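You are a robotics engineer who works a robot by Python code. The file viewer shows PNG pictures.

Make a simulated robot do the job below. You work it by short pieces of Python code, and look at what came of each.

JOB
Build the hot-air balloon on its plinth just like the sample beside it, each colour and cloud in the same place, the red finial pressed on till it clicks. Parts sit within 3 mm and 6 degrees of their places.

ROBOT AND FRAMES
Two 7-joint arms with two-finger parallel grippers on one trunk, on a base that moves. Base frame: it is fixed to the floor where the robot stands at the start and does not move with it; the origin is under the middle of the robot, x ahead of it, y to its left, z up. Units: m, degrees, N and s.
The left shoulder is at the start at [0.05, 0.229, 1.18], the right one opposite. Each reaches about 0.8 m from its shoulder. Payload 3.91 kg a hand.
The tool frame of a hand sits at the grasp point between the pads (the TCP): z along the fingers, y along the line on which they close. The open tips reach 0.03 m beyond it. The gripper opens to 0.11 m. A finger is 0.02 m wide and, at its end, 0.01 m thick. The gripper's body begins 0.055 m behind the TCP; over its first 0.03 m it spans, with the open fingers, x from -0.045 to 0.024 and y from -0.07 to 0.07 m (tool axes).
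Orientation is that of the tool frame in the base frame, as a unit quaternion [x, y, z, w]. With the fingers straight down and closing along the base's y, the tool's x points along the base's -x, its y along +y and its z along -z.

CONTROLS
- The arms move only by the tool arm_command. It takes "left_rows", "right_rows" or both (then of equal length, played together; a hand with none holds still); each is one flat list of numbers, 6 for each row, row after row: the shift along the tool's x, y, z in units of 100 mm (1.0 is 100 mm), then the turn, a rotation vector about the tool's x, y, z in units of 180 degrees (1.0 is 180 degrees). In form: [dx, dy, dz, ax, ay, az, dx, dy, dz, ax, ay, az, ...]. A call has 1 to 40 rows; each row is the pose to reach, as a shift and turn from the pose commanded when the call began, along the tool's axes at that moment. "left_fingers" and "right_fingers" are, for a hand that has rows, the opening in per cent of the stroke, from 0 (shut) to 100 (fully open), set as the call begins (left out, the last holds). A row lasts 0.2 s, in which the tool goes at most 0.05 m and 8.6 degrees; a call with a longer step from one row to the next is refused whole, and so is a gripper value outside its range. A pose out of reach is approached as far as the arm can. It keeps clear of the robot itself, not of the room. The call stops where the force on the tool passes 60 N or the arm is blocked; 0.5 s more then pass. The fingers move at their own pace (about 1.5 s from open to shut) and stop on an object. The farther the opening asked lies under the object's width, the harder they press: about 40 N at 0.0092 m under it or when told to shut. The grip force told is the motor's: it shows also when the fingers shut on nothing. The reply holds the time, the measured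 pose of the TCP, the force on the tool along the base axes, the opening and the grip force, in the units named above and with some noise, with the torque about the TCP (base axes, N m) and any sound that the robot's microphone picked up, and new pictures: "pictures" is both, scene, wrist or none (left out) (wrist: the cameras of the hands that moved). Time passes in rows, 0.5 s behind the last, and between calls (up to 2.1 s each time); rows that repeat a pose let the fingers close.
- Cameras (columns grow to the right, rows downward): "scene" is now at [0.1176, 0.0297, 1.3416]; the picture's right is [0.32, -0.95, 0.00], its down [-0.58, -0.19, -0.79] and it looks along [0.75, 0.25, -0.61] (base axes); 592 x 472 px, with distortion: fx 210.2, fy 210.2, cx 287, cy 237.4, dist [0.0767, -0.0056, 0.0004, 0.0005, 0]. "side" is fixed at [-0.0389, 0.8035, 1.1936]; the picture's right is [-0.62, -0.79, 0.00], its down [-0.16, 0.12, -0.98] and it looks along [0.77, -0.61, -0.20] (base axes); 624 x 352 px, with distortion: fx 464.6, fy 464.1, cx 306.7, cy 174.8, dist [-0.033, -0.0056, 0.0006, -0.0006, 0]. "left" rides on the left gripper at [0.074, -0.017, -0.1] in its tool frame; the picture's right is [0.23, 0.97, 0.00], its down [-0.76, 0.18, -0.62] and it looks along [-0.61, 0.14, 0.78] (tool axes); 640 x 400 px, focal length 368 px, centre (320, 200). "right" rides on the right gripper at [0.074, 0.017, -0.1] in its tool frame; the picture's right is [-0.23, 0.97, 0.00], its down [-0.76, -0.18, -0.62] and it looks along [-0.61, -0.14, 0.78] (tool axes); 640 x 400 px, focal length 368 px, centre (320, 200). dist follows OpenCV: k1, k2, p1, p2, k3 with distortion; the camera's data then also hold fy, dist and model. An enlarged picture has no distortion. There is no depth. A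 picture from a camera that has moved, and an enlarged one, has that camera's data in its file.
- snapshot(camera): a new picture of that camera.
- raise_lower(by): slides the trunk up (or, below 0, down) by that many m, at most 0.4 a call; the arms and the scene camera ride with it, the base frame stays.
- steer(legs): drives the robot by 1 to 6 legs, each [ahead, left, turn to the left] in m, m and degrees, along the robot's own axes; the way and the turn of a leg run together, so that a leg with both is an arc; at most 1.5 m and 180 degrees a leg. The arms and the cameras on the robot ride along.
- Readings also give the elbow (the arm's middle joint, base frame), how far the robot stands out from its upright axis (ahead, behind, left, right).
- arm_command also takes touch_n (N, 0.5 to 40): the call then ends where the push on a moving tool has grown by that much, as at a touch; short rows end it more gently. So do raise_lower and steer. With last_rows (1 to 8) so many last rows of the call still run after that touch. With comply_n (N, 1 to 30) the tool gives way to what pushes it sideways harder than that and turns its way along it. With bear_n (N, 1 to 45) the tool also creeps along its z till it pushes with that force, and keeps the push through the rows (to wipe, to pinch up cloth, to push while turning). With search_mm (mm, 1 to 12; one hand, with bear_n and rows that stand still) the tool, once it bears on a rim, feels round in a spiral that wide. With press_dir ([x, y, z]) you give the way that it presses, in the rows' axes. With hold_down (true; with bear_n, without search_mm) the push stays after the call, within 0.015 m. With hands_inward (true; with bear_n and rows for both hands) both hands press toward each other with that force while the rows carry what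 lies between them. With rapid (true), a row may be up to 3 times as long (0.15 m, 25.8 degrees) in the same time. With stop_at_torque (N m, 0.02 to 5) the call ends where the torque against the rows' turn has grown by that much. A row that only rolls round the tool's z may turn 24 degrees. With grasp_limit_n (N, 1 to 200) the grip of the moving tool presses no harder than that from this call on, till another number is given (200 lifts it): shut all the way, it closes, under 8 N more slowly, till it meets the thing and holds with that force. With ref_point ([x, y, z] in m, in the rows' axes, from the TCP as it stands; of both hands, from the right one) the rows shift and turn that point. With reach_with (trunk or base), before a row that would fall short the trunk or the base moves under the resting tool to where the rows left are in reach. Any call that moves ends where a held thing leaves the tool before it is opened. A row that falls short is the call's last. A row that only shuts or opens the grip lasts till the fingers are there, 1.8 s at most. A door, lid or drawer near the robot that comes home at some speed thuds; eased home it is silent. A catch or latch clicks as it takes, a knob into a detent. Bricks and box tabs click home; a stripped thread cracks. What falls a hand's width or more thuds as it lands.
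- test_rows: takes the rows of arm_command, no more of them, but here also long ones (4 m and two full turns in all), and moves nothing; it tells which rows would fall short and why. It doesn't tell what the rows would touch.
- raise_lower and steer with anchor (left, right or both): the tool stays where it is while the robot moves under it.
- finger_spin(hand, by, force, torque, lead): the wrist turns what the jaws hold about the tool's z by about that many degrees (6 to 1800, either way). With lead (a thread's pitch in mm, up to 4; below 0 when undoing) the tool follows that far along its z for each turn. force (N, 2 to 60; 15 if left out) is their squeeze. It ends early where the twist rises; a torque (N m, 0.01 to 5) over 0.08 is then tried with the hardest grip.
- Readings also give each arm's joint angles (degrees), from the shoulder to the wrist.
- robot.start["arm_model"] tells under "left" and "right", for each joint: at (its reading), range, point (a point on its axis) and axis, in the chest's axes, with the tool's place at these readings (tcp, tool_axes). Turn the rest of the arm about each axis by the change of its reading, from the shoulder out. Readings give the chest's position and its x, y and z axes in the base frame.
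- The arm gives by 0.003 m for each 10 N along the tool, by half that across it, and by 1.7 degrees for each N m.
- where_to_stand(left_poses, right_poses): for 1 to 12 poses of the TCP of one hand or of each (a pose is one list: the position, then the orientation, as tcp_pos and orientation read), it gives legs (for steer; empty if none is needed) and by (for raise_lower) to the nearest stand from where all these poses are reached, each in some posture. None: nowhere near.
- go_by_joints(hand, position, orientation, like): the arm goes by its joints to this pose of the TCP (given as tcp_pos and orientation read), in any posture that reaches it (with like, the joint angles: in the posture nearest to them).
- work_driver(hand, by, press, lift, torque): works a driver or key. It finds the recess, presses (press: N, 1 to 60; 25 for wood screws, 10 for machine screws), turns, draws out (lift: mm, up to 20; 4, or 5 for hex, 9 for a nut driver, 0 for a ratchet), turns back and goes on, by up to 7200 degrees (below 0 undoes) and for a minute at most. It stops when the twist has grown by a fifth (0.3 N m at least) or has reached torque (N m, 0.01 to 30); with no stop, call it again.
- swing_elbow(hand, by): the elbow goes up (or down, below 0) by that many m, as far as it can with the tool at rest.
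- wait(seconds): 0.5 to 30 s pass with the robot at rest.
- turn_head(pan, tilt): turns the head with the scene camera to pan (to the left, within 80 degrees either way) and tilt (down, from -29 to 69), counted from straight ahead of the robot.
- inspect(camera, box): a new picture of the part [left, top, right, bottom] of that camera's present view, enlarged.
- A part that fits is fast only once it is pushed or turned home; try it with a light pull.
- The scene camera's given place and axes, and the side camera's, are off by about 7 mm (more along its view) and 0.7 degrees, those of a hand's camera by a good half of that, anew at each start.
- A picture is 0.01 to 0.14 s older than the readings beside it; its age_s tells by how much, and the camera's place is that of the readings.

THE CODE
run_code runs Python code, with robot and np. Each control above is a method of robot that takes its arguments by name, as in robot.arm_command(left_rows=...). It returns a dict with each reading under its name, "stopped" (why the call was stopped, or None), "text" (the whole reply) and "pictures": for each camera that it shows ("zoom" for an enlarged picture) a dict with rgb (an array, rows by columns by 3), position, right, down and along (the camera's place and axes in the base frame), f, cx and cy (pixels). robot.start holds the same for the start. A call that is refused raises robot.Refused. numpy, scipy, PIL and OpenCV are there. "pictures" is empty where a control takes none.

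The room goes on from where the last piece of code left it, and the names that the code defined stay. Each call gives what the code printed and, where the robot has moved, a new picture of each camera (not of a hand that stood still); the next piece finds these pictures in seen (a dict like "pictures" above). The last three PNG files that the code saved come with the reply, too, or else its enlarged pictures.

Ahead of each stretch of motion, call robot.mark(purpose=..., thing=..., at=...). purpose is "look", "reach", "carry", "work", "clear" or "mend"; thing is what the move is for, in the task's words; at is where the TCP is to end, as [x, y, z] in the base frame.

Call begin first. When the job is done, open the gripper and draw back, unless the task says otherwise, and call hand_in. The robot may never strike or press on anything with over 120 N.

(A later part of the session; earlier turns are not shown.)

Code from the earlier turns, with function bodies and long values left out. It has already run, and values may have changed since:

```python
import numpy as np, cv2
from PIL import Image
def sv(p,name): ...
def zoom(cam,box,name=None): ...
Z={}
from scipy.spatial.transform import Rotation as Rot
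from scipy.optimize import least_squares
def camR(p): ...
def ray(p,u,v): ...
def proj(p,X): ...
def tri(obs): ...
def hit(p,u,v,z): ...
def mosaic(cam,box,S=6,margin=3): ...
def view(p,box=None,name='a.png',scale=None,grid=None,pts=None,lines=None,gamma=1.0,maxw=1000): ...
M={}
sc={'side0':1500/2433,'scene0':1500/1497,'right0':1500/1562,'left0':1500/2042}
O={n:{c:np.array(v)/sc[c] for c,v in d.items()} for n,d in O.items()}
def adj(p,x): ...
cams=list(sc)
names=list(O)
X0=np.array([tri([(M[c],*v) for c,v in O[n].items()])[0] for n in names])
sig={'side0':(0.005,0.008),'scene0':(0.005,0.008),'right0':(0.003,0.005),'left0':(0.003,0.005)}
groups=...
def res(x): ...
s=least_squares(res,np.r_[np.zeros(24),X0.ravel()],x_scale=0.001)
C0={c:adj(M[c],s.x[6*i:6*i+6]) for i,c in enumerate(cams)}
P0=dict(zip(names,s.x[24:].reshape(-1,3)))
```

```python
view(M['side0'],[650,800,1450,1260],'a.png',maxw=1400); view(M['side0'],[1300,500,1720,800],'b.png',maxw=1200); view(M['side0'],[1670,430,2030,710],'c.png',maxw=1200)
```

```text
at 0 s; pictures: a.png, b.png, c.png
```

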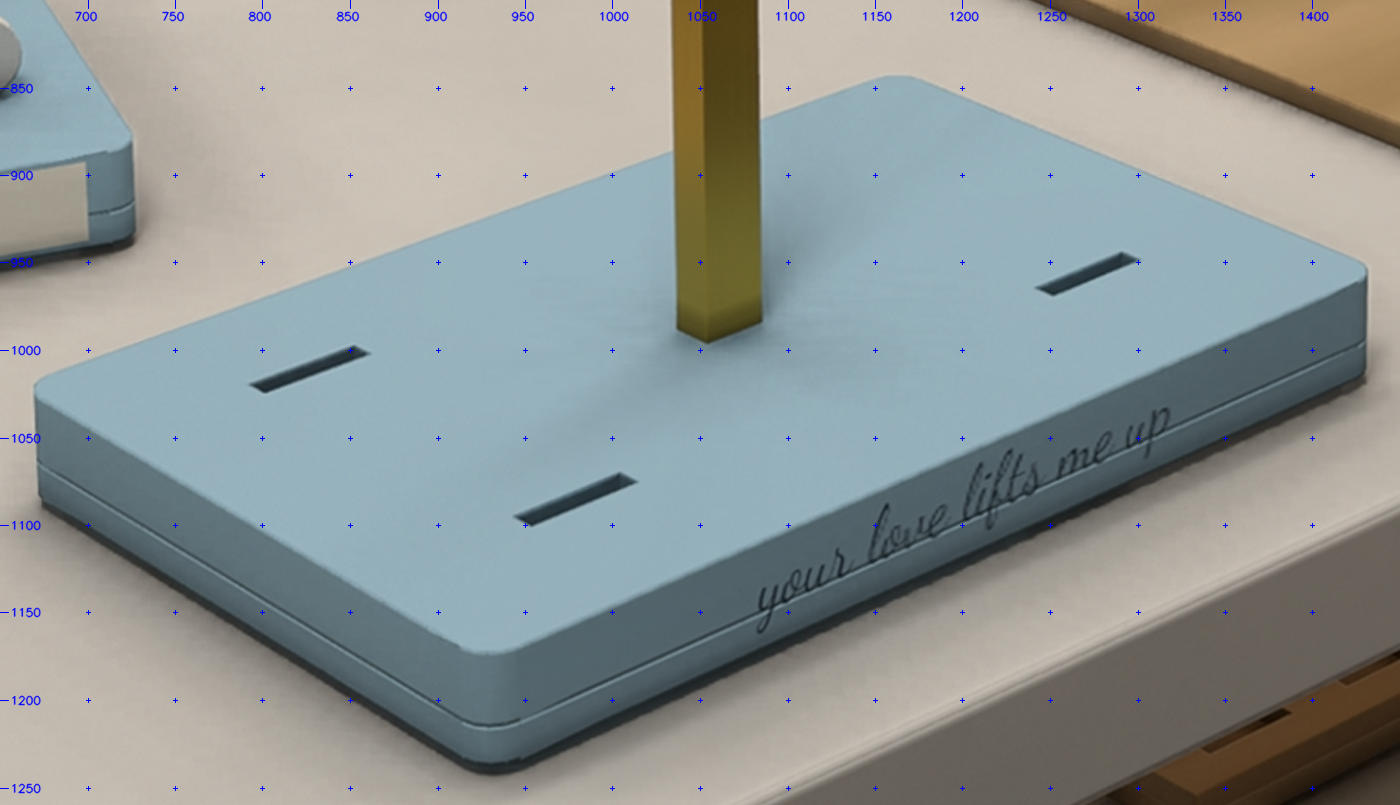

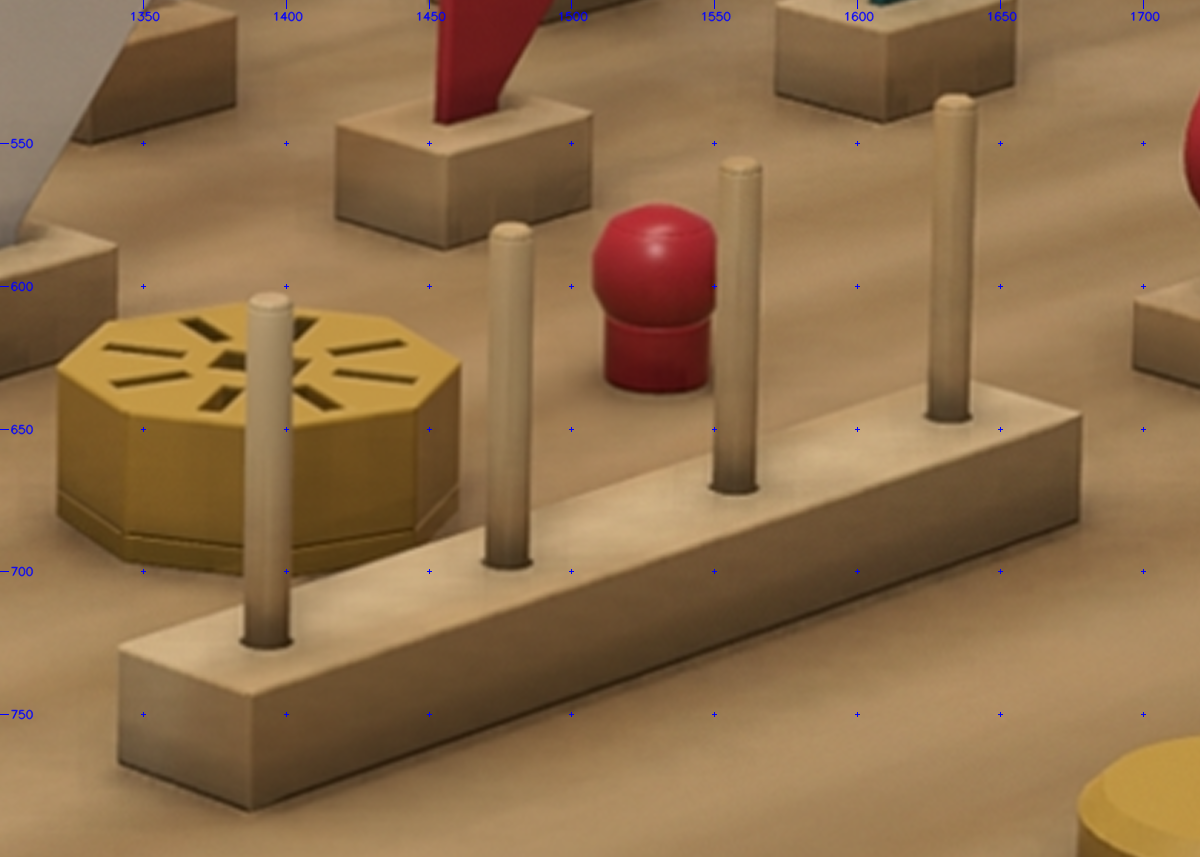

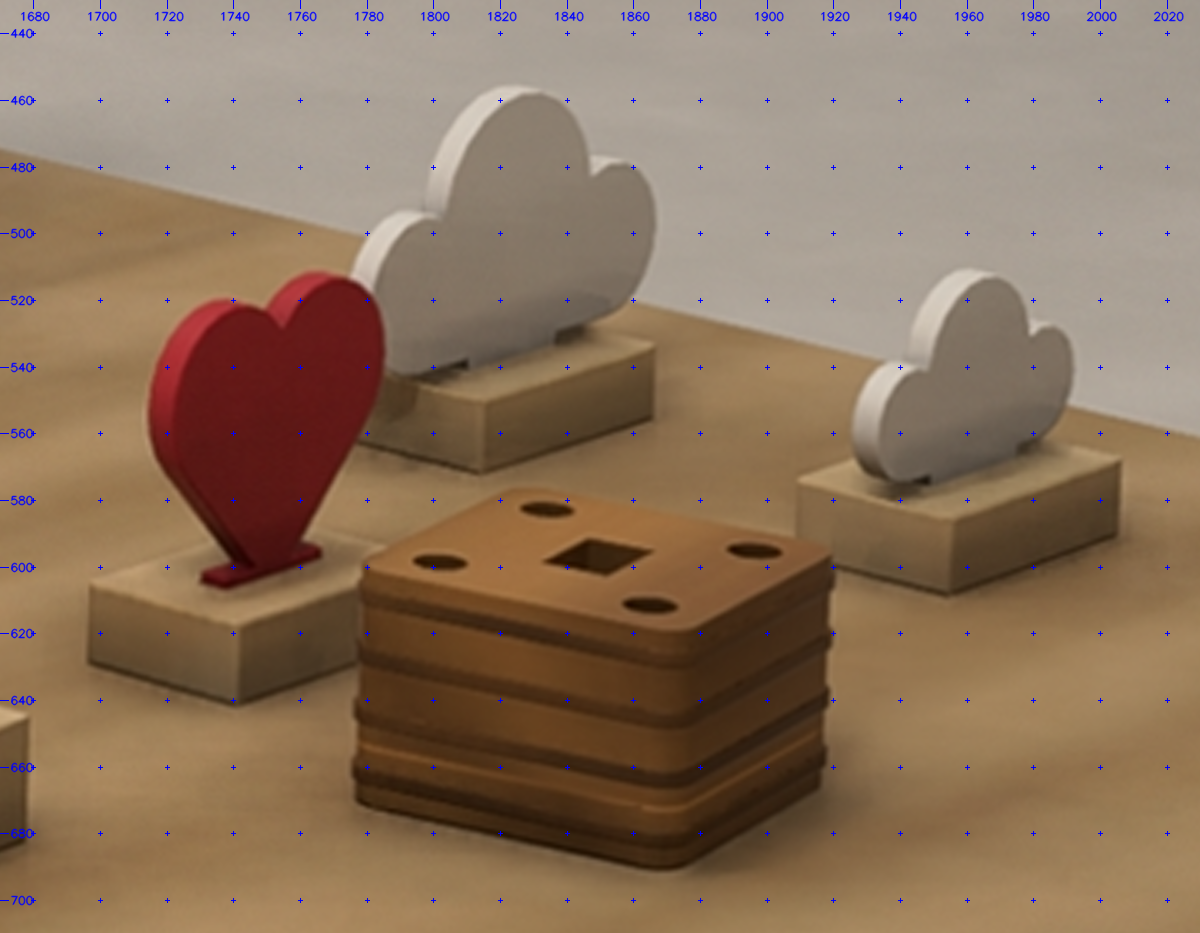

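```python
S=C0['side0']
def d2m(box,scale): return lambda u,v:(box[0]+u/scale,box[1]+v/scale)
fa=d2m([650,800],1400/800); ZP=0.8395
H=lambda f,u,v,z,c=S: hit(c,*f(u,v),z)
def rect(f,pts,z,c=S,label=''):
    Q=np.array([H(f,*q,z,c) for q in pts]); e1=(Q[1]-Q[0]+Q[2]-Q[3])/2; e2=(Q[3]-Q[0]+Q[2]-Q[1])/2
    print(label,'centre',Q.mean(0),'sides %.1f %.1f'%(np.linalg.norm(e1)*1e3,np.linalg.norm(e2)*1e3),'dirs %.1f %.1f'%(np.degrees(np.arctan2(e1[1],e1[0])),np.degrees(np.arctan2(e2[1],e2[0]))))
    return Q
sBL=rect(fa,[(248,385),(355,345),(372,353),(264,394)],ZP,label='BL')
sFL=rect(fa,[(513,517),(620,472),(638,481),(531,527)],ZP,label='FL')
sR=rect(fa,[(1034,288),(1122,252),(1140,259),(1053,296)],ZP,label='R')
m=np.array([H(fa,*q,ZP) for q in [(677,329),(708,344),(763,322)]]); print('mast',m,(m[0]+m[2])/2,np.linalg.norm(m[1]-m[0]),np.linalg.norm(m[2]-m[1]))
for e in [[(560,640),(1330,291)],[(60,371),(860,83)],[(50,405),(450,643)],[(940,86),(1340,255)]]:
    a,b=[H(fa,*q,ZP) for q in e]; print('edge',a,b,np.degrees(np.arctan2(*(b-a)[[1,0]])))
mc=(m[0]+m[2])/2
def onplane(c,u,v,P,n):
    o,d=ray(c,u,v); return o+d*np.dot(np.array(P)-o,n)/np.dot(d,n)
def vpl(c,u,v,P):
    n=np.array(P)-c['position']; n[2]=0; return onplane(c,u,v,P,n/np.linalg.norm(n))
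fc=d2m([930,140],1000/600)
for nm,q in dict(top=(199,49),l=(181,62),r=(217,62),tapTop=(210,876),tapBot=(212,928),l2=(193,872),r2=(227,872)).items(): print(nm,vpl(S,*fc(*q),mc))
# panel outline (teal front)
yb=np.radians(5.39); nb=np.array([np.cos(yb),np.sin(yb),0]); tb=np.array([np.sin(yb),-np.cos(yb),0])
Pp=P0['gF1']-nb*0.0015
ol=np.array([onplane(S,*fc(*q),Pp,nb) for q in [(286,279),(296,279),(302,293),(302,321),(335,325),(390,358),(428,412),(447,480),(451,535),(444,580),(425,632),(312,817),(311,829),(276,838)]])
print(np.c_[(ol-P0['gF1'])@tb,ol[:,2]]*1000)
fb=d2m([1300,500],1200/420); ZR=0.8477
rv=np.array([H(fb,*q,ZR) for q in [(57,368),(128,413),(416,409),(461,363),(385,317),(108,321)]]); print('ring v',(rv-P0['ring'])*1000,np.degrees(np.arctan2(*(rv-P0['ring'])[:,[1,0]].T)),np.linalg.norm(rv-P0['ring'],axis=1))
fd=d2m([1670,430],1200/360)
rect(fd,[(543,561),(591,539),(656,551),(608,576)],0.856,label='basket hole')
# sample
fs=d2m([50,560],1000/700)
for e in [[(90,612),(920,468)],[(610,318),(830,286)],[(24,430),(36,595)],[(862,296),(958,445)]]:
    a,b=[H(fs,*q,ZP) for q in e]; print('sample edge',a,b,np.degrees(np.arctan2(*(b-a)[[1,0]])))
sp=np.array([H(fs,*q,0.8395+0.032) for q in [(421,336),(553,316),(402,295),(533,277)]]); print(sp,sp.mean(0))
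sm=sp.mean(0); ft=d2m([50,40],1000/700)
for nm,q in dict(finTop=(418,41),finL=(368,85),finR=(467,85),neckL=(382,140),neckR=(460,140),finBot=(421,159),capL=(311,184),capR=(537,176),capLb=(313,224),capRb=(538,216),redL=(119,480),redR=(748,455),ringTL=(333,783),ringTR=(594,779),ringBL=(341,885),ringBR=(599,874)).items(): print(nm,(vpl(S,*ft(*q),sm)-[sm[0],sm[1],ZP])*1000)
print('heart tab',H(fs,186,536,ZP),H(fs,290,521,ZP))
```

```text
BL centre [0.6249 0.4535 0.8395] sides 21.2 4.4 dirs -83.1 -172.0
FL centre [0.5599 0.443  0.8395] sides 21.0 4.4 dirs -82.6 -172.7
R centre [0.5768 0.331  0.8395] sides 20.9 4.4 dirs -83.0 -171.1
mast [[0.6011 0.3982 0.8395]
 [0.5932 0.3972 0.8395]
 [0.5947 0.3854 0.8395]] [0.5979 0.3918 0.8395] 0.007958333836199509 0.011902594954010432
edge [0.5241 0.4678 0.8395] [0.5463 0.3027 0.8395] -82.35122412676009
edge [0.649  0.486  0.8395] [0.6694 0.3138 0.8395] -83.23263361316208
edge [0.6387 0.4927 0.8395] [0.5331 0.4808 0.8395] -173.55536856619133
edge [0.6591 0.3027 0.8395] [0.5563 0.292  0.8395] -174.04175910158904
top [0.5982 0.3922 1.0795]
l [0.5998 0.3947 1.0773]
r [0.5966 0.3898 1.0773]
tapTop [0.5981 0.3921 0.9371]
tapBot [0.598  0.392  0.9278]
l2 [0.5997 0.3946 0.9379]
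r2 [0.5966 0.3897 0.9377]
[[ -2.6957 978.0282]
 [  0.3358 977.6216]
 [  2.1254 974.0158]
 [  2.0553 967.2821]
 [ 12.1764 964.8877]
 [ 29.3124 954.356 ]
 [ 41.3738 939.1662]
 [ 47.4683 921.1642]
 [ 48.7373 907.0726]
 [ 46.4227 896.0855]
 [ 40.1971 884.0485]
 [  3.9024 844.685 ]
 [  3.5601 841.7351]
 [ -7.3223 841.8891]]
ring v [[ 15.5085  23.8412   0.018 ]
 [ -6.0652  28.4775   0.018 ]
 [-28.7554  -4.2474   0.018 ]
 [-17.0545 -22.7551   0.018 ]
 [  5.568  -28.1537   0.018 ]
 [ 28.0707   4.5946   0.018 ]] [  56.9563  102.0233 -171.5976 -126.8508  -78.813     9.2958] [0.0284 0.0291 0.0291 0.0284 0.0287 0.0284]
basket hole centre [ 0.6776 -0.0423  0.856 ] sides 12.4 8.8 dirs -76.6 -166.1
sample edge [0.7635 0.6096 0.8395] [0.7283 0.4444 0.8395] -102.03215680910712
sample edge [0.8573 0.4633 0.8395] [0.8453 0.4116 0.8395] -103.0811256429785
sample edge [0.8703 0.5944 0.8395] [0.7785 0.616  0.8395] 166.74477010874537
sample edge [0.8341 0.4084 0.8395] [0.7349 0.4319 0.8395] 166.6433931316159
[[0.7906 0.5309 0.8715]
 [0.7848 0.5036 0.8715]
 [0.8179 0.5255 0.8715]
 [0.8112 0.4981 0.8715]] [0.8011 0.5145 0.8715]
finTop [ -0.1946  -0.5643 256.8247]
finL [  3.2312   9.3688 247.837 ]
finR [ -3.2249  -9.3506 247.1424]
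neckL [  2.5526   7.4011 236.0505]
neckR [ -2.5479  -7.3876 235.4293]
finBot [  0.0874   0.2534 231.6769]
capL [  7.3324  21.26   227.2707]
capR [ -7.5099 -21.7747 227.0296]
capLb [  7.3779  21.3921 218.731 ]
capRb [ -7.4257 -21.5307 218.3474]
redL [ 20.9545  60.7568 166.0956]
redR [-20.9275 -60.6787 162.916 ]
ringTL [ 8.5598 24.8188 96.0084]
ringTR [ -9.0904 -26.3575  91.7468]
ringBL [ 8.4931 24.6255 72.8044]
ringBR [ -9.0728 -26.3064  69.7121]
heart tab [0.7895 0.5831 0.8395] [0.784  0.5632 0.8395]
at 0 s; pictures: none, as the robot has not moved
```

```python
Z['b1']=zoom('scene',[0,230,300,472],'a.png')
Z['b2']=zoom('scene',[280,230,592,472],'b.png')
Z['b3']=zoom('side',[312,0,624,352],'c.png')
def quat(R): return Rot.from_matrix(R).as_quat()
def Rtool(az,tilt,flip=False):
    # az: heading (deg) of the fingers' horizontal part; tilt from straight down; flip: camera on the far/top side
    a,t=np.radians(az),np.radians(tilt)
    h=np.array([np.cos(a),np.sin(a),0]); z=np.sin(t)*h-np.cos(t)*np.array([0,0,1.]); x=-(np.cos(t)*h+np.sin(t)*np.array([0,0,1.]))
    if flip: x=-x
    return np.c_[x,np.cross(z,x),z]
for nm,poses in dict(near=[[0.598,0.392,1.0]+list(quat(Rtool(0,0)))],far=[[0.96,-0.14,0.96]+list(quat(Rtool(0,0)))],far2=[[0.96,0.229,0.96]+list(quat(Rtool(0,0)))]).items():
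    r=robot.where_to_stand(left_poses=poses); print(nm,r['text'])
```

```text
near legs: [[0.075, 0.075, 0.0]]
by: 0.0
far legs: [[0.225, -0.15, 0.0], [0.0, 0.0, -60.0]]
by: 0.0
far2 legs: [[0.225, 0.15, 0.0], [0.0, 0.0, -60.0]]
by: 0.0
at 0 s; pictures: scene, side, a.png, b.png, c.png
```

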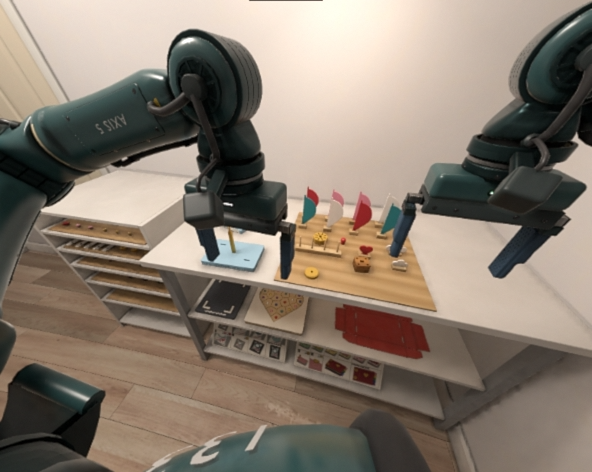

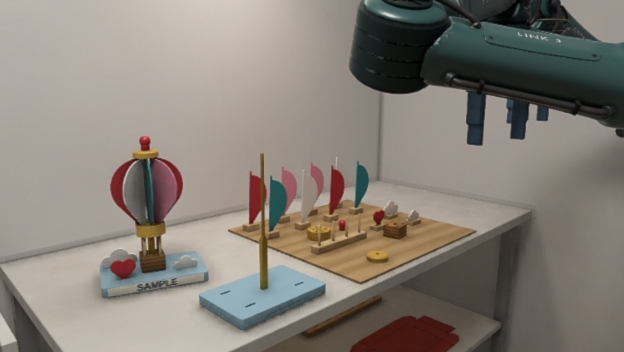

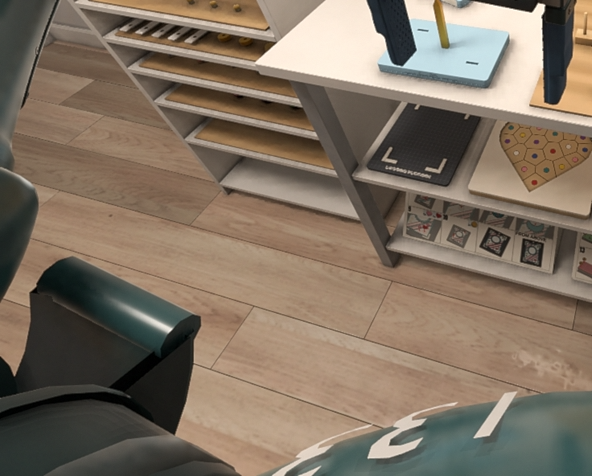

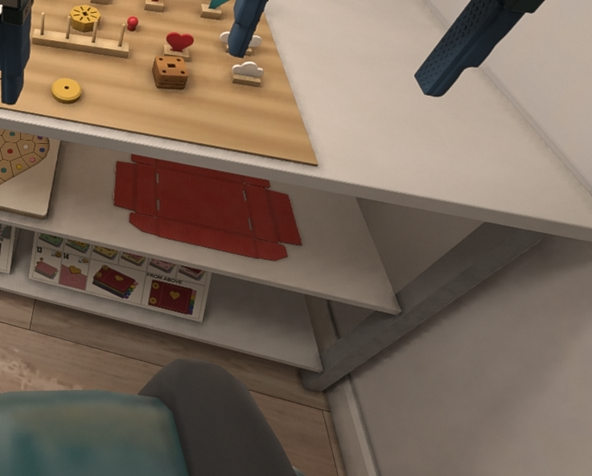

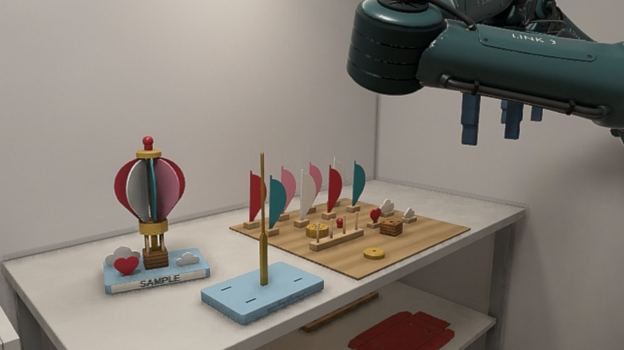

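```python
xs=s.x[6:12]
b1=adj(Z['b1'],xs); b2=adj(Z['b2'],xs)
for z in [0.1,0.2,0.3]:
    print(z,hit(b1,72,257,z),hit(b1,199,318,z),hit(b1,160,352,z),hit(b1,38,287,z))
print('legL',hit(b1,385,266,0),hit(b1,396,266,0),'legR',hit(b2,303,388,0),hit(b2,326,392,0),'wall',hit(b2,340,470,0))
print('table corner',hit(b1,256,64,0.82),'edge',hit(b1,540,113,0.82),hit(b2,10,113,0.82),hit(b2,585,228,0.82))
print('cabinet',hit(b1,222,192,0),hit(b1,358,220,0))
print('back edge',hit(S,700,600,0.82),hit(S,1750,345,0.82),hit(S,2400,470,0.82))
AM=robot.start['arm_model']
def fk(side,q,full=False):
    m=AM[side]; R=np.eye(3); t=np.zeros(3); pts=[];axs=[]
    for a,p,q0,qq in zip(m['axis'],m['point'],m['at'],q):
        a=np.array(a)/np.linalg.norm(a); p=np.array(p)
        pts.append(R@p+t); axs.append(R@a)
        Rj=Rot.from_rotvec(a*np.radians(qq-q0)).as_matrix()
        t=R@(p-Rj@p)+t; R=R@Rj
    P=R@np.array(m['tcp'])+t; Rt=R@np.array(m['tool_axes']).T
    return (P,Rt,np.array(pts),np.array(axs)) if full else (P,Rt)
for sd in ['left','right']:
    P,Rt,pts,axs=fk(sd,[0,0,0,0,0,0,0],True); print(sd,P,Rt,pts,axs,sep='\n')
```

```text
0.1 [0.2333 1.4423 0.1   ] [0.235  0.9876 0.1   ] [0.1556 1.0095 0.1   ] [0.1562 1.4403 0.1   ]
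0.2 [0.2239 1.3286 0.2   ] [0.2254 0.9105 0.2   ] [0.1524 0.9307 0.2   ] [0.1529 1.3268 0.2   ]
0.3 [0.2144 1.2149 0.3   ] [0.2158 0.8335 0.3   ] [0.1492 0.8519 0.3   ] [0.1497 1.2132 0.3   ]
legL [0.5099 0.6809 0.    ] [0.5199 0.6511 0.    ] legR [ 0.6228 -0.5235  0.    ] [ 0.6318 -0.5738  0.    ] wall [ 0.4951 -0.5744  0.    ]
table corner [0.475  0.6878 0.82  ] edge [0.5281 0.1964 0.82  ] [0.5344 0.1783 0.82  ] [ 0.5864 -0.5291  0.82  ]
cabinet [0.536  1.3255 0.    ] [0.5985 0.8428 0.    ]
back edge [1.0617 0.2798 0.82  ] [ 1.1557 -0.4982  0.82  ] [ 0.7283 -0.5416  0.82  ]
left
[ 0.0501  0.229  -0.8   ]
[[-1.  0.  0.]
 [ 0.  1.  0.]
 [-0.  0. -1.]]
[[ 0.05    0.1646  0.    ]
 [ 0.05    0.229   0.    ]
 [ 0.05    0.229  -0.093 ]
 [ 0.0701  0.2289 -0.31  ]
 [ 0.0501  0.229  -0.406 ]
 [ 0.0501  0.229  -0.61  ]
 [ 0.05    0.229  -0.665 ]]
[[ 0.     -1.      0.    ]
 [ 1.      0.      0.0001]
 [-0.0001 -0.      1.    ]
 [ 0.     -1.     -0.0001]
 [-0.     -0.0001  1.    ]
 [ 0.0001 -1.     -0.0001]
 [-0.     -0.      1.    ]]
right
[ 0.0499 -0.229  -0.8   ]
[[-1.      0.0001  0.    ]
 [ 0.0001  1.     -0.0001]
 [-0.     -0.0001 -1.    ]]
[[ 0.05   -0.1646  0.    ]
 [ 0.05   -0.229   0.    ]
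 [ 0.05   -0.229  -0.093 ]
 [ 0.07   -0.229  -0.31  ]
 [ 0.05   -0.2289 -0.406 ]
 [ 0.05   -0.2289 -0.61  ]
 [ 0.05   -0.229  -0.665 ]]
[[ 0.     -1.      0.    ]
 [-1.      0.      0.    ]
 [-0.     -0.0001 -1.    ]
 [ 0.0001 -1.      0.0001]
 [-0.0001 -0.0001 -1.    ]
 [ 0.0001 -1.      0.0001]
 [ 0.     -0.0001 -1.    ]]
at 0 s; pictures: none, as the robot has not moved
```

```python
def pose(p,az,tilt=0,flip=False): return [float(v) for v in list(p)+list(quat(Rtool(az,tilt,flip)))]
far=[pose([0.963,-0.134,0.96],95),pose([0.934,0.18,0.96],95),pose([0.963,-0.134,1.0],95),pose([0.598,0.392,1.09],7),pose([0.56,0.443,0.89],-83,20),pose([0.66,-0.046,0.865],14,42),pose([0.58,0.39,0.88],7,42),pose([0.58,0.39,1.12],7,42)]
for k in ['left_poses','right_poses']:
    print(k,robot.where_to_stand(**{k:far})['text'].replace('\n',' '))
    for x in [0.7,0.75,0.8,0.85,0.9,0.95,1.0,1.05]:
        for y in [-0.13,0.18]:
            print(' ',x,y,robot.where_to_stand(**{k:[pose([x,y,0.96],95)]})['text'].replace('\n',' '))
# both hands forward: how near may the base come with its front square to the table
for x in [0.75,0.8,0.83,0.86,0.9,0.95]:
    print('both',x,robot.where_to_stand(left_poses=[pose([x,0.379,1.0],0)],right_poses=[pose([x,-0.079,1.0],0)])['text'].replace('\n',' '))
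```

```text
left_poses legs: [[0.225, 0.0, 0.0], [0.0, 0.0, -60.0]] by: 0.0
  0.7 -0.13 legs: [[0.225, -0.15, 0.0]] by: 0.0
  0.7 0.18 legs: [[0.225, 0.0, 0.0]] by: 0.0
  0.75 -0.13 legs: [[0.225, -0.225, 0.0]] by: 0.0
  0.75 0.18 legs: [[0.225, 0.0, 0.0]] by: 0.0
  0.8 -0.13 legs: [[0.225, -0.225, 0.0], [0.0, 0.0, -15.0]] by: 0.0
  0.8 0.18 legs: [[0.225, 0.0, 0.0], [0.0, 0.0, -15.0]] by: 0.0
  0.85 -0.13 legs: [[0.225, -0.15, 0.0], [0.0, 0.0, -30.0]] by: 0.0
  0.85 0.18 legs: [[0.225, 0.0, 0.0], [0.0, 0.0, -30.0]] by: 0.0
  0.9 -0.13 legs: [[0.225, -0.075, 0.0], [0.0, 0.0, -60.0]] by: 0.0
  0.9 0.18 legs: [[0.225, 0.0, 0.0], [0.0, 0.0, -60.0]] by: 0.0
  0.95 -0.13 legs: [[0.225, -0.15, 0.0], [0.0, 0.0, -60.0]] by: 0.0
  0.95 0.18 legs: [[0.225, 0.075, 0.0], [0.0, 0.0, -60.0]] by: 0.0
  1.0 -0.13 legs: [[0.225, -0.15, 0.0], [0.0, 0.0, -60.0]] by: 0.0
  1.0 0.18 legs: [[0.225, 0.075, 0.0], [0.0, 0.0, -60.0]] by: 0.0
  1.05 -0.13 legs: None by: None
  1.05 0.18 legs: None by: None
right_poses legs: [[0.225, 0.15, 0.0], [0.0, 0.0, 60.0]] by: 0.0
  0.7 -0.13 legs: [[0.225, 0.0, 0.0]] by: 0.0
  0.7 0.18 legs: [[0.225, 0.225, 0.0]] by: 0.0
  0.75 -0.13 legs: [[0.225, 0.0, 0.0]] by: 0.0
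  0.75 0.18 legs: [[0.225, 0.3, 0.0]] by: 0.0
  0.8 -0.13 legs: [[0.225, 0.0, 0.0], [0.0, 0.0, 15.0]] by: 0.0
  0.8 0.18 legs: [[0.225, 0.3, 0.0], [0.0, 0.0, 15.0]] by: 0.0
  0.85 -0.13 legs: [[0.225, 0.0, 0.0], [0.0, 0.0, 30.0]] by: 0.0
  0.85 0.18 legs: [[0.225, 0.225, 0.0], [0.0, 0.0, 30.0]] by: 0.0
  0.9 -0.13 legs: [[0.225, 0.0, 0.0], [0.0, 0.0, 60.0]] by: 0.0
  0.9 0.18 legs: [[0.225, 0.075, 0.0], [0.0, 0.0, 60.0]] by: 0.0
  0.95 -0.13 legs: [[0.225, -0.075, 0.0], [0.0, 0.0, 60.0]] by: 0.0
  0.95 0.18 legs: [[0.225, 0.225, 0.0], [0.0, 0.0, 60.0]] by: 0.0
  1.0 -0.13 legs: [[0.225, -0.075, 0.0], [0.0, 0.0, 60.0]] by: 0.0
  1.0 0.18 legs: [[0.225, 0.225, 0.0], [0.0, 0.0, 60.0]] by: 0.0
  1.05 -0.13 legs: None by: None
  1.05 0.18 legs: None by: None
both 0.75 legs: [[0.225, 0.075, 0.0]] by: 0.0
both 0.8 legs: [[0.225, 0.15, 0.0]] by: 0.0
both 0.83 legs: [[0.225, 0.15, 0.0]] by: 0.0
both 0.86 legs: None by: None
both 0.9 legs: None by: None
both 0.95 legs: None by: None
at 0 s; pictures: scene, side
```

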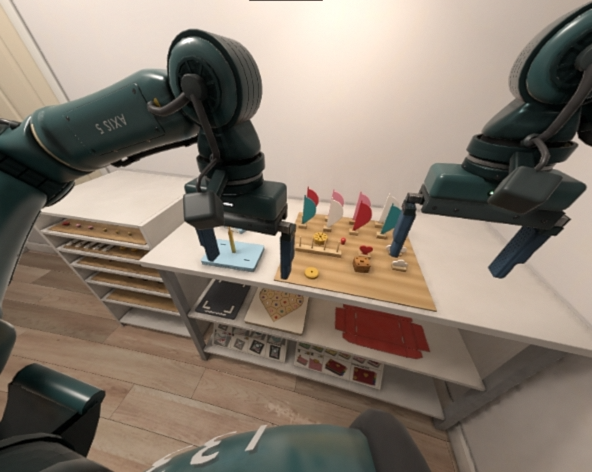

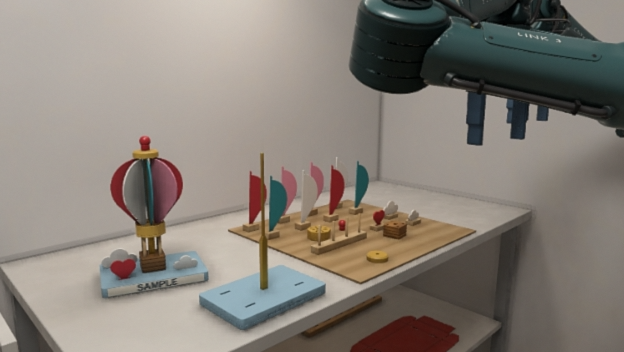

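```python
RNG=np.array(AM['right']['range']); R0=np.diag([-1.,1,-1])
def Ry(d): return Rot.from_euler('y',d,degrees=True).as_matrix()
def Rz(d): return Rot.from_euler('z',d,degrees=True).as_matrix()
def Rx(d): return Rot.from_euler('x',d,degrees=True).as_matrix()
EL=np.array([0.02,0,-0.31]); FW=np.array([-0.02,0,-0.30])
_j4=np.linspace(8,144,600); _d=np.array([np.linalg.norm(EL+Ry(-j)@FW) for j in _j4])
def wrap(a): return (a+180)%360-180
import warnings; warnings.filterwarnings('ignore')
def ik_all(P,R,chest,head,side='right',psis=np.arange(-30,150,5.)):
    sg=-1 if side=='right' else 1
    Rc=Rz(head); Pc=Rc.T@(np.array(P)-chest); Rt=Rc.T@R
    Sh=np.array([0.05,0.229*sg,0]); W=Pc-0.19*Rt[:,2]-Sh; d=np.linalg.norm(W)
    if d>_d.max() or d<_d.min(): return []
    j4=np.interp(-d,-_d,_j4); w=EL+Ry(-j4)@FW
    u=w/d; e=EL-u*(EL@u); e/=np.linalg.norm(e); A=np.c_[u,e,np.cross(u,e)]
    U=W/d; dn=np.array([0,0,-1.]); e0=dn-U*(dn@U); e0/=np.linalg.norm(e0); out=[]
    for ps in psis:
        E=Rot.from_rotvec(U*np.radians(ps*sg)).apply(e0); Rs=np.c_[U,E,np.cross(U,E)]@A.T
        a,b,c=Rot.from_matrix(Rs).as_euler('YXZ',degrees=True)
        for (a1,b1,c1) in [(a,b,c),(wrap(a+180),wrap(180-b),wrap(c+180))]:
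            q3=[-a1,sg*b1,sg*c1]
            Rw=(Rs@Ry(-j4)).T@Rt@R0.T
            f,g,h=Rot.from_matrix(Rw).as_euler('ZYZ',degrees=True)
            for (f1,g1,h1) in [(f,g,h),(wrap(f+180),-g,wrap(h+180))]:
                q=np.array(q3+[j4,sg*f1,-g1,sg*h1]); mg=np.minimum(q-RNG[:,0],RNG[:,1]-q).min()
                if mg>0: out.append(dict(psi=ps,q=q,mg=mg,el=chest+Rc@(Sh+Rs@EL),w=chest+Rc@(Sh+W)))
    return out
st=robot.start
o=ik_all(st['right_tcp_pos'],Rot.from_quat(st['right_orientation']).as_matrix(),np.array(st['chest position']),0,psis=np.arange(80,110,4.))
for a in o: print(a['psi'],a['q'].round(0),a['el'])
def summ(nm,P,R,chest,head):
    o=ik_all(P,R,chest,head); t=nm.ljust(14)
    for sgn in [1,-1]:
        oo=[a for a in o if a['q'][5]*sgn>0 and a['mg']>3]
        if oo:
            b=max(oo,key=lambda a:min(a['mg'],20)-abs(a['psi']-65)*0.1)
            t+=' | psi %d..%d best %d %s ez %.2f'%(min(a['psi'] for a in oo),max(a['psi'] for a in oo),b['psi'],b['q'].round(0).astype(int),b['el'][2])
        else: t+=' | none'.ljust(70)
    print(t)
def allposes():
    L=[]
    for g in ['gB1','gB4','gF1','gF4']:
        for dz in [0.96,1.0]: L.append((g+str(dz),[P0[g][0]+0.003,P0[g][1]-0.028,dz],Rtool(95.4,0)))
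    for k in range(8):
        a=7+45*k; c=mc+0.04*np.array([np.cos(np.radians(a)),np.sin(np.radians(a)),0])
        for z in [1.05,1.09]: L.append(('pl%d %.2f'%(a,z),[c[0],c[1],z],Rtool(a+180,0)))
    L.append(('fin',[mc[0],mc[1],1.13],Rtool(60,0)))
    for az0,az1 in [(14,7),(104,97)]:
        for nm,c,az in [('bpick',[0.677,-0.042,0.842],az0),('btop',[mc[0],mc[1],1.115],az1),('bbot',[mc[0],mc[1],0.857],az1)]:
            R=Rtool(az,42); L.append((nm+str(az),np.array(c)-0.022*R[:,2],R))
    L.append(('post1',[0.704,0.177,0.90],Rtool(60,0)));L.append(('postin',[0.677,-0.042,0.905],Rtool(60,0)))
    for nm,c,az,t in [('heartpl',[0.56,0.443,0.88],-83,20),('bigpl',[0.625,0.4535,0.88],-83,20),('smallpl',[0.577,0.331,0.87],97,20),('heartpk',[0.735,-0.04,0.88],-85,20),('bigpk',[0.8,-0.15,0.88],-85,20),('smallpk',[0.72,-0.15,0.87],95,20)]:
        L.append((nm,c,Rtool(az,t)))
    return L
for nm,P,R in allposes(): summ(nm,P,R,np.array([0.225,0.13,1.24]),55)
```

```text
80.0 [  98.   32.  -70.  105.  104. -111.   77.] [ 0.3203 -0.3755  1.2261]
80.0 [  98.   32.  -70.  105.  -76.  111. -103.] [ 0.3203 -0.3755  1.2261]
84.0 [ 102.   32.  -74.  105.  106. -108.   76.] [ 0.3151 -0.3796  1.2407]
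84.0 [ 102.   32.  -74.  105.  -74.  108. -104.] [ 0.3151 -0.3796  1.2407]
88.0 [ 105.   33.  -79.  105.  108. -105.   75.] [ 0.3095 -0.3827  1.2553]
88.0 [ 105.   33.  -79.  105.  -72.  105. -105.] [ 0.3095 -0.3827  1.2553]
92.0 [ 109.   34.  -83.  105.  110. -102.   74.] [ 0.3036 -0.3848  1.27  ]
92.0 [ 109.   34.  -83.  105.  -70.  102. -106.] [ 0.3036 -0.3848  1.27  ]
96.0 [113.  34. -88. 105. 112. -99.  73.] [ 0.2972 -0.3857  1.2847]
96.0 [ 113.   34.  -88.  105.  -68.   99. -107.] [ 0.2972 -0.3857  1.2847]
100.0 [117.  34. -93. 105. 114. -96.  72.] [ 0.2906 -0.3857  1.2992]
100.0 [ 117.   34.  -93.  105.  -66.   96. -108.] [ 0.2906 -0.3857  1.2992]
100.0 [-63. 146.  87. 105. 114. -96.  72.] [ 0.2906 -0.3857  1.2992]
100.0 [ -63.  146.   87.  105.  -66.   96. -108.] [ 0.2906 -0.3857  1.2992]
104.0 [120.  34. -97. 105. 117. -93.  70.] [ 0.2837 -0.3845  1.3136]
104.0 [ 120.   34.  -97.  105.  -63.   93. -110.] [ 0.2837 -0.3845  1.3136]
104.0 [-60. 146.  83. 105. 117. -93.  70.] [ 0.2837 -0.3845  1.3136]
104.0 [ -60.  146.   83.  105.  -63.   93. -110.] [ 0.2837 -0.3845  1.3136]
108.0 [ 124.   33. -102.  105.  119.  -90.   69.] [ 0.2765 -0.3823  1.3277]
108.0 [ 124.   33. -102.  105.  -61.   90. -111.] [ 0.2765 -0.3823  1.3277]
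108.0 [-56. 147.  78. 105. 119. -90.  69.] [ 0.2765 -0.3823  1.3277]
108.0 [ -56.  147.   78.  105.  -61.   90. -111.] [ 0.2765 -0.3823  1.3277]
gB10.96        | psi -30..145 best 70 [  39   65  -31   71 -112   93  134] ez 1.14 | psi -30..145 best 70 [ 39  65 -31  71  68 -93 -46] ez 1.14
gB11.0         | psi 45..145 best 75 [  50   69  -42   72 -105   94  136] ez 1.17 | psi 45..145 best 75 [ 50  69 -42  72  75 -94 -44] ez 1.17
gB40.96        | psi -30..145 best 65 [ -25   68   45   57 -116   93   92] ez 1.14 | psi -30..145 best 65 [-25  68  45  57  64 -93 -88] ez 1.14
gB41.0         | psi -30..145 best 70 [ -37   72   53   59 -110   95   95] ez 1.17 | psi -30..145 best 70 [-37  72  53  59  70 -95 -85] ez 1.17
gF10.96        | psi 50..145 best 75 [  16   70  -16   94 -109   93  149] ez 1.14 | psi 50..145 best 75 [ 16  70 -16  94  71 -93 -31] ez 1.14
gF11.0         | psi 55..145 best 80 [  26   77  -25   96 -102   93  151] ez 1.18 | psi 55..145 best 80 [ 26  77 -25  96  78 -93 -29] ez 1.18
gF40.96        | psi 40..145 best 70 [ 130  124 -116   82 -112   95  102] ez 1.13 | psi 40..145 best 70 [ 130  124 -116   82   68  -95  -78] ez 1.13
gF41.0         | psi 50..145 best 80 [ 112  120 -106   84 -101   92  105] ez 1.18 | psi 50..145 best 80 [ 112  120 -106   84   79  -92  -75] ez 1.18
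pl7 1.05       | psi 65..135 best 85 [ 85  44 -83 104 -93  94 107] ez 1.22 | psi 65..135 best 85 [ 85  44 -83 104  87 -94 -73] ez 1.22
pl7 1.09       | psi 70..135 best 90 [ 95  44 -89 103 -86  93 107] ez 1.26 | psi 70..135 best 90 [ 95  44 -89 103  94 -93 -73] ez 1.26
pl52 1.05      | psi 65..135 best 85 [ 85  39 -84 100 -93  94  63] ez 1.22 | psi 65..135 best 85 [  85   39  -84  100   87  -94 -117] ez 1.22
pl52 1.09      | psi 70..140 best 90 [ 95  39 -89  99 -86  93  63] ez 1.26 | psi 70..140 best 90 [  95   39  -89   99   94  -93 -117] ez 1.26
pl97 1.05      | psi 65..140 best 85 [ 85  35 -84 101 -93  94  23] ez 1.22 | psi 65..135 best 80 [  81   35  -78  101   84  -98 -157] ez 1.20
pl97 1.09      | psi 70..140 best 90 [ 94  35 -88 100 -86  93  23] ez 1.26 | psi 70..130 best 85 [  90   35  -82  100   91  -97 -157] ez 1.24
pl142 1.05     | psi 65..140 best 85 [ 85  35 -84 107 -93  94 -16] ez 1.22 | psi 65..140 best 70 [  71   32  -67  107   78 -106  162] ez 1.16
pl142 1.09     | psi 70..145 best 90 [ 94  35 -88 106 -85  93 -16] ez 1.26 | psi 70..145 best 125 [ 125   27 -126  106  117  -66  156] ez 1.39
pl187 1.05     | psi 65..140 best 85 [ 85  39 -84 114 -93  94 -57] ez 1.22 | psi 65..140 best 85 [ 85  39 -84 114  87 -94 123] ez 1.22
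pl187 1.09     | psi 70..140 best 90 [ 95  39 -88 113 -85  93 -57] ez 1.26 | psi 70..140 best 90 [ 95  39 -88 113  95 -93 123] ez 1.26
pl232 1.05     | psi 65..135 best 85 [  84   45  -83  118  -92   94 -104] ez 1.22 | psi 65..135 best 85 [ 84  45 -83 118  88 -94  76] ez 1.22
pl232 1.09     | psi 70..135 best 90 [  95   45  -88  118  -84   93 -104] ez 1.26 | psi 70..135 best 90 [ 95  45 -88 118  96 -93  76] ez 1.26
pl277 1.05     | psi 65..130 best 85 [  84   49  -82  117  -93   94 -154] ez 1.22 | psi 65..130 best 85 [ 84  49 -82 117  87 -94  26] ez 1.22
pl277 1.09     | psi 70..130 best 85 [  89   49  -81  117  -87   98 -154] ez 1.24 | psi 70..130 best 90 [ 95  49 -89 117  96 -93  26] ez 1.26
pl322 1.05     | psi 65..130 best 80 [ 78  48 -75 111 -96  98 155] ez 1.20 | psi 65..130 best 85 [ 84  49 -82 111  87 -94 -25] ez 1.22
pl322 1.09     | psi 70..130 best 110 [ 119   45 -118  111  -74   77  152] ez 1.34 | psi 70..130 best 90 [ 95  49 -89 111  95 -93 -25] ez 1.26
fin            | psi 75..140 best 95 [ 105   42  -94  107  -78   93 -119] ez 1.30 | psi 75..140 best 95 [105  42 -94 107 102 -93  61] ez 1.30
bpick14        | psi -30..60 best 60 [ -50  -20   52  132 -143   45  165] ez 1.04 | psi -30..80 best 70 [-57 -14  45 132  33 -39  -3] ez 1.06
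btop7          | psi 105..145 best 125 [ 125   20 -118  121  -95   94  -39] ez 1.40 | psi 105..145 best 125 [ 125   20 -118  121   85  -94  141] ez 1.40
bbot7          | psi -20..135 best 105 [  79   17 -122  105 -135   95  -30] ez 1.17 | psi -20..135 best 105 [  79   17 -122  105   45  -95  150] ez 1.17
bpick104       | psi 40..145 best 60 [-45  16  62 100 -93  96  81] ez 1.02 | psi 40..140 best 60 [-45  16  62 100  87 -96 -99] ez 1.02
btop97         | psi 40..140 best 65 [  50   59  -37  134 -108   77 -158] ez 1.14 | psi 25..140 best 65 [ 50  59 -37 134  72 -77  22] ez 1.14
bbot97         | psi -20..100 best 85 [  37   59  -74  117 -146   36 -152] ez 1.11 | psi -20..125 best 65 [ 12  51 -43 117  40 -46   7] ez 1.04
post1          | psi 50..145 best 80 [  -7   69  -12  122 -118   86 -151] ez 1.12 | psi 45..145 best 70 [-10  60  -4 122  57 -93  24] ez 1.08
postin         | psi 45..145 best 65 [ -53   24   53  131 -128   98  159] ez 1.06 | psi 45..145 best 65 [-53  24  53 131  52 -98 -21] ez 1.06
heartpl        | psi 60..140 best 90 [ 73  15 -98  73 -97  93  18] ez 1.15 | psi 60..135 best 85 [  70   16  -93   73   79  -96 -162] ez 1.13
bigpl          | psi 55..140 best 90 [ 73  17 -95  63 -99  93   6] ez 1.15 | none                                                               
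smallpl        | psi 15..125 best 85 [  49   57  -84  122 -134   60 -151] ez 1.12 | psi -20..125 best 65 [ 22  50 -51 122  43 -73  15] ez 1.05
heartpk        | psi -30..145 best 115 [  85  109 -125  120 -119   74  -19] ez 1.24 | psi -30..130 best 80 [-52  49  35 120  45 -99 142] ez 1.11
bigpk          | psi -30..145 best 70 [ -48   40   51  102 -141   96  -68] ez 1.08 | psi -30..145 best 70 [-48  40  51 102  39 -96 112] ez 1.08
smallpk        | psi 35..145 best 60 [ -48   20   70   99 -109   95   87] ez 1.04 | psi 35..145 best 60 [-48  20  70  99  71 -95 -93] ez 1.04
at 0 s; pictures: none, as the robot has not moved
```

```python
def boxedges(lo,hi):
    c=np.array([[x,y,z] for x in (lo[0],hi[0]) for y in (lo[1],hi[1]) for z in (lo[2],hi[2])],float)
    return [c[[i,j]] for i in range(8) for j in range(i+1,8) if bin(i^j).count('1')==1]
def circ(c,r,ax=2,n=40):
    t=np.linspace(0,2*np.pi,n); P=np.zeros((n,3)); i,j=[(1,2),(2,0),(0,1)][ax]; P[:,i]=r*np.cos(t);P[:,j]=r*np.sin(t); return P+c
def camaxes(side):
    s_=1 if side=='right' else -1
    return np.array([0.074,0.017*s_,-0.1]),np.array([[-0.2287*s_,0.9736,0],[-0.7612,-0.1787*s_,-0.6234],[-0.6069,-0.1425*s_,0.7818]]).T
def handlines(side,w):
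    L=[]
    for sg in (1,-1):
        L+=boxedges([-0.01,sg*w/2,0.0],[0.01,sg*(w/2+0.01),0.03]); L+=boxedges([-0.01,sg*w/2,-0.055],[0.01,sg*(w/2+0.015),0.0])
    L+=boxedges([-0.024,-0.052,-0.075],[0.024,0.052,-0.055]); L+=boxedges([-0.045,-0.052,-0.102],[0.024,0.052,-0.075])
    L+=[circ([0,0,-0.125],0.04),circ([0,0,-0.135],0.04)]
    p,Rc=camaxes(side); L+=[e@Rc.T+p for e in boxedges([-0.014,-0.014,-0.03],[0.014,0.014,0.0])]
    return L
for sd,key,nm in [('left','f2','a.png'),('right','f3','b.png')]:
    c=adj(Z[key],xs); Rt=Rot.from_quat(st[sd+'_orientation']).as_matrix(); Pt=np.array(st[sd+'_tcp_pos'])
    view(c,name=nm,lines=[proj(c,l@Rt.T+Pt) for l in handlines(sd,0.11)],gamma=0.6,maxw=1200,grid=0)
for nm,P,R in allposes(): summ(nm,P,R,np.array([0.225,0.12,1.24]),40)
```

```text
gB10.96        | psi -30..135 best 65 [  66   39  -55   50 -116   92  129] ez 1.15 | psi -30..135 best 65 [ 66  39 -55  50  64 -92 -51] ez 1.15
gB11.0         | psi -30..135 best 70 [  72   42  -62   52 -110   94  131] ez 1.17 | psi -30..135 best 70 [ 72  42 -62  52  70 -94 -49] ez 1.17
gB40.96        | psi -30..125 best 65 [  39   66  -22   50 -116   92   96] ez 1.15 | psi -30..125 best 65 [ 39  66 -22  50  64 -92 -84] ez 1.15
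gB41.0         | psi -30..145 best 70 [  47   71  -32   52 -110   94   99] ez 1.17 | psi -30..145 best 70 [ 47  71 -32  52  70 -94 -81] ez 1.17
gF10.96        | psi 40..130 best 70 [  57   50  -54   79 -112   95  146] ez 1.13 | psi 40..130 best 70 [ 57  50 -54  79  68 -95 -34] ez 1.13
gF11.0         | psi 50..140 best 75 [  66   53  -63   81 -105   95  149] ez 1.17 | psi 50..140 best 75 [ 66  53 -63  81  75 -95 -31] ez 1.17
gF40.96        | psi 40..145 best 70 [  -7   69   17   79 -112   95  109] ez 1.13 | psi 40..145 best 70 [ -7  69  17  79  68 -95 -71] ez 1.13
gF41.0         | psi 50..145 best 75 [ -13   76   21   81 -105   95  111] ez 1.17 | psi 50..145 best 75 [-13  76  21  81  75 -95 -69] ez 1.17
pl7 1.05       | psi 60..145 best 85 [ 86  20 -85  85 -94  93  98] ez 1.22 | psi 60..145 best 85 [ 86  20 -85  85  86 -93 -82] ez 1.22
pl7 1.09       | psi 65..145 best 90 [ 94  20 -88  84 -87  94  98] ez 1.26 | psi 65..145 best 90 [ 94  20 -88  84  93 -94 -82] ez 1.26
pl52 1.05      | psi 55..145 best 85 [ 87  14 -85  80 -94  93  53] ez 1.22 | psi 55..145 best 85 [  87   14  -85   80   86  -93 -127] ez 1.22
pl52 1.09      | psi 65..145 best 90 [ 94  14 -88  79 -87  94  53] ez 1.26 | psi 65..145 best 90 [  94   14  -88   79   93  -94 -127] ez 1.26
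pl97 1.05      | psi 60..145 best 85 [ 87  11 -86  81 -94  93  12] ez 1.22 | psi 75..105 best 80 [  84   11  -81   81   82  -97 -168] ez 1.21
pl97 1.09      | psi 65..145 best 90 [ 94  11 -88  80 -87  94  12] ez 1.26 | psi 70..100 best 75 [  84   10  -74   80   82 -103 -168] ez 1.21
pl142 1.05     | psi 60..145 best 85 [ 86  13 -86  88 -94  94 -27] ez 1.22 | psi 60..145 best 85 [ 86  13 -86  88  86 -94 153] ez 1.22
pl142 1.09     | psi 65..145 best 90 [ 94  13 -87  88 -87  93 -27] ez 1.26 | psi 65..145 best 90 [ 94  13 -87  88  93 -93 153] ez 1.26
pl187 1.05     | psi 65..145 best 85 [ 86  17 -85  97 -93  94 -68] ez 1.22 | psi 65..145 best 85 [ 86  17 -85  97  87 -94 112] ez 1.22
pl187 1.09     | psi 70..145 best 90 [ 94  17 -87  96 -86  93 -68] ez 1.26 | psi 70..145 best 90 [ 94  17 -87  96  94 -93 112] ez 1.26
pl232 1.05     | psi 65..145 best 85 [  86   23  -85  102  -93   94 -113] ez 1.22 | psi 65..145 best 85 [ 86  23 -85 102  87 -94  67] ez 1.22
pl232 1.09     | psi 70..145 best 90 [  94   23  -87  101  -86   93 -113] ez 1.26 | psi 70..145 best 90 [ 94  23 -87 101  94 -93  67] ez 1.26
pl277 1.05     | psi 65..125 best 80 [  82   26  -80  100  -96   98 -163] ez 1.20 | psi 65..145 best 85 [ 86  26 -85 100  87 -94  17] ez 1.22
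pl277 1.09     | psi 70..120 best 75 [  82   24  -73  100  -95  105 -163] ez 1.20 | psi 70..145 best 90 [ 94  26 -88 100  94 -93  17] ez 1.26
pl322 1.05     | psi 60..145 best 85 [ 86  25 -85  93 -93  94 146] ez 1.22 | psi 60..145 best 85 [ 86  25 -85  93  87 -94 -34] ez 1.22
pl322 1.09     | psi 65..145 best 90 [ 94  25 -88  93 -86  93 146] ez 1.26 | psi 65..145 best 90 [ 94  25 -88  93  94 -93 -34] ez 1.26
fin            | psi 70..145 best 95 [ 101   18  -90   89  -79   93 -129] ez 1.30 | psi 70..145 best 95 [101  18 -90  89 101 -93  51] ez 1.30
bpick14        | psi 20..25 best 25 [ -36  -15   40  133 -157   55  164] ez 0.99 | psi 20..90 best 65 [-54  16  22 133   7 -45  31] ez 1.05
btop7          | psi 100..145 best 120 [ 116    5 -108  105 -101   95  -51] ez 1.37 | psi 100..145 best 120 [ 116    5 -108  105   79  -95  129] ez 1.37
bbot7          | psi -15..140 best 95 [  73    3 -114   90 -141   95  -47] ez 1.14 | psi -15..140 best 95 [  73    3 -114   90   39  -95  133] ez 1.14
bpick104       | psi 30..145 best 65 [-39  35  38 102 -90  84  90] ez 1.04 | psi 30..135 best 65 [-39  35  38 102  90 -84 -90] ez 1.04
btop97         | psi 55..135 best 105 [ 112   43 -108  119  -94   40 -156] ez 1.32 | psi 15..140 best 65 [ 67  38 -57 119  71 -74  16] ez 1.15
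bbot97         | psi -15..115 best 95 [  68   38 -106  103 -138   28 -148] ez 1.14 | psi -20..130 best 65 [ 39  37 -68 103  47 -45   4] ez 1.04
post1          | psi 45..125 best 80 [  49   57  -67  109 -114   85 -151] ez 1.12 | psi 40..125 best 70 [ 37  53 -52 109  60 -92  25] ez 1.09
postin         | psi 45..145 best 145 [ -25  117  -29  128 -105   32 -155] ez 1.35 | psi 45..145 best 65 [-35  47  27 128  54 -98  -8] ez 1.06
heartpl        | psi 30..135 best 65 [  63  -11  -79   45 -120  102   -1] ez 1.11 | psi 30..30 best 30 [  51  -17  -50   45   24 -111  169] ez 1.07
bigpl          | psi 40..120 best 65 [  67  -18  -76   21 -124   96  -18] ez 1.13 | psi 40..120 best 65 [ 67 -18 -76  21  56 -96 162] ez 1.13
smallpl        | psi 10..130 best 95 [  73   35 -107  109 -122   52 -152] ez 1.16 | psi -20..130 best 65 [ 44  35 -72 109  48 -72  11] ez 1.05
heartpk        | psi -30..145 best 90 [  -1   74  -24  113 -124   93  -24] ez 1.15 | psi -30..115 best 85 [ -5  70 -17 113  53 -97 153] ez 1.13
bigpk          | psi -30..145 best 80 [ -26   64   15   98 -132   93  -53] ez 1.11 | psi -30..145 best 80 [-26  64  15  98  48 -93 127] ez 1.11
smallpk        | psi 30..145 best 65 [ -42   39   47  102 -107   87   99] ez 1.06 | psi 30..145 best 65 [-42  39  47 102  73 -87 -81] ez 1.06
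at 0 s; pictures: a.png, b.png
```

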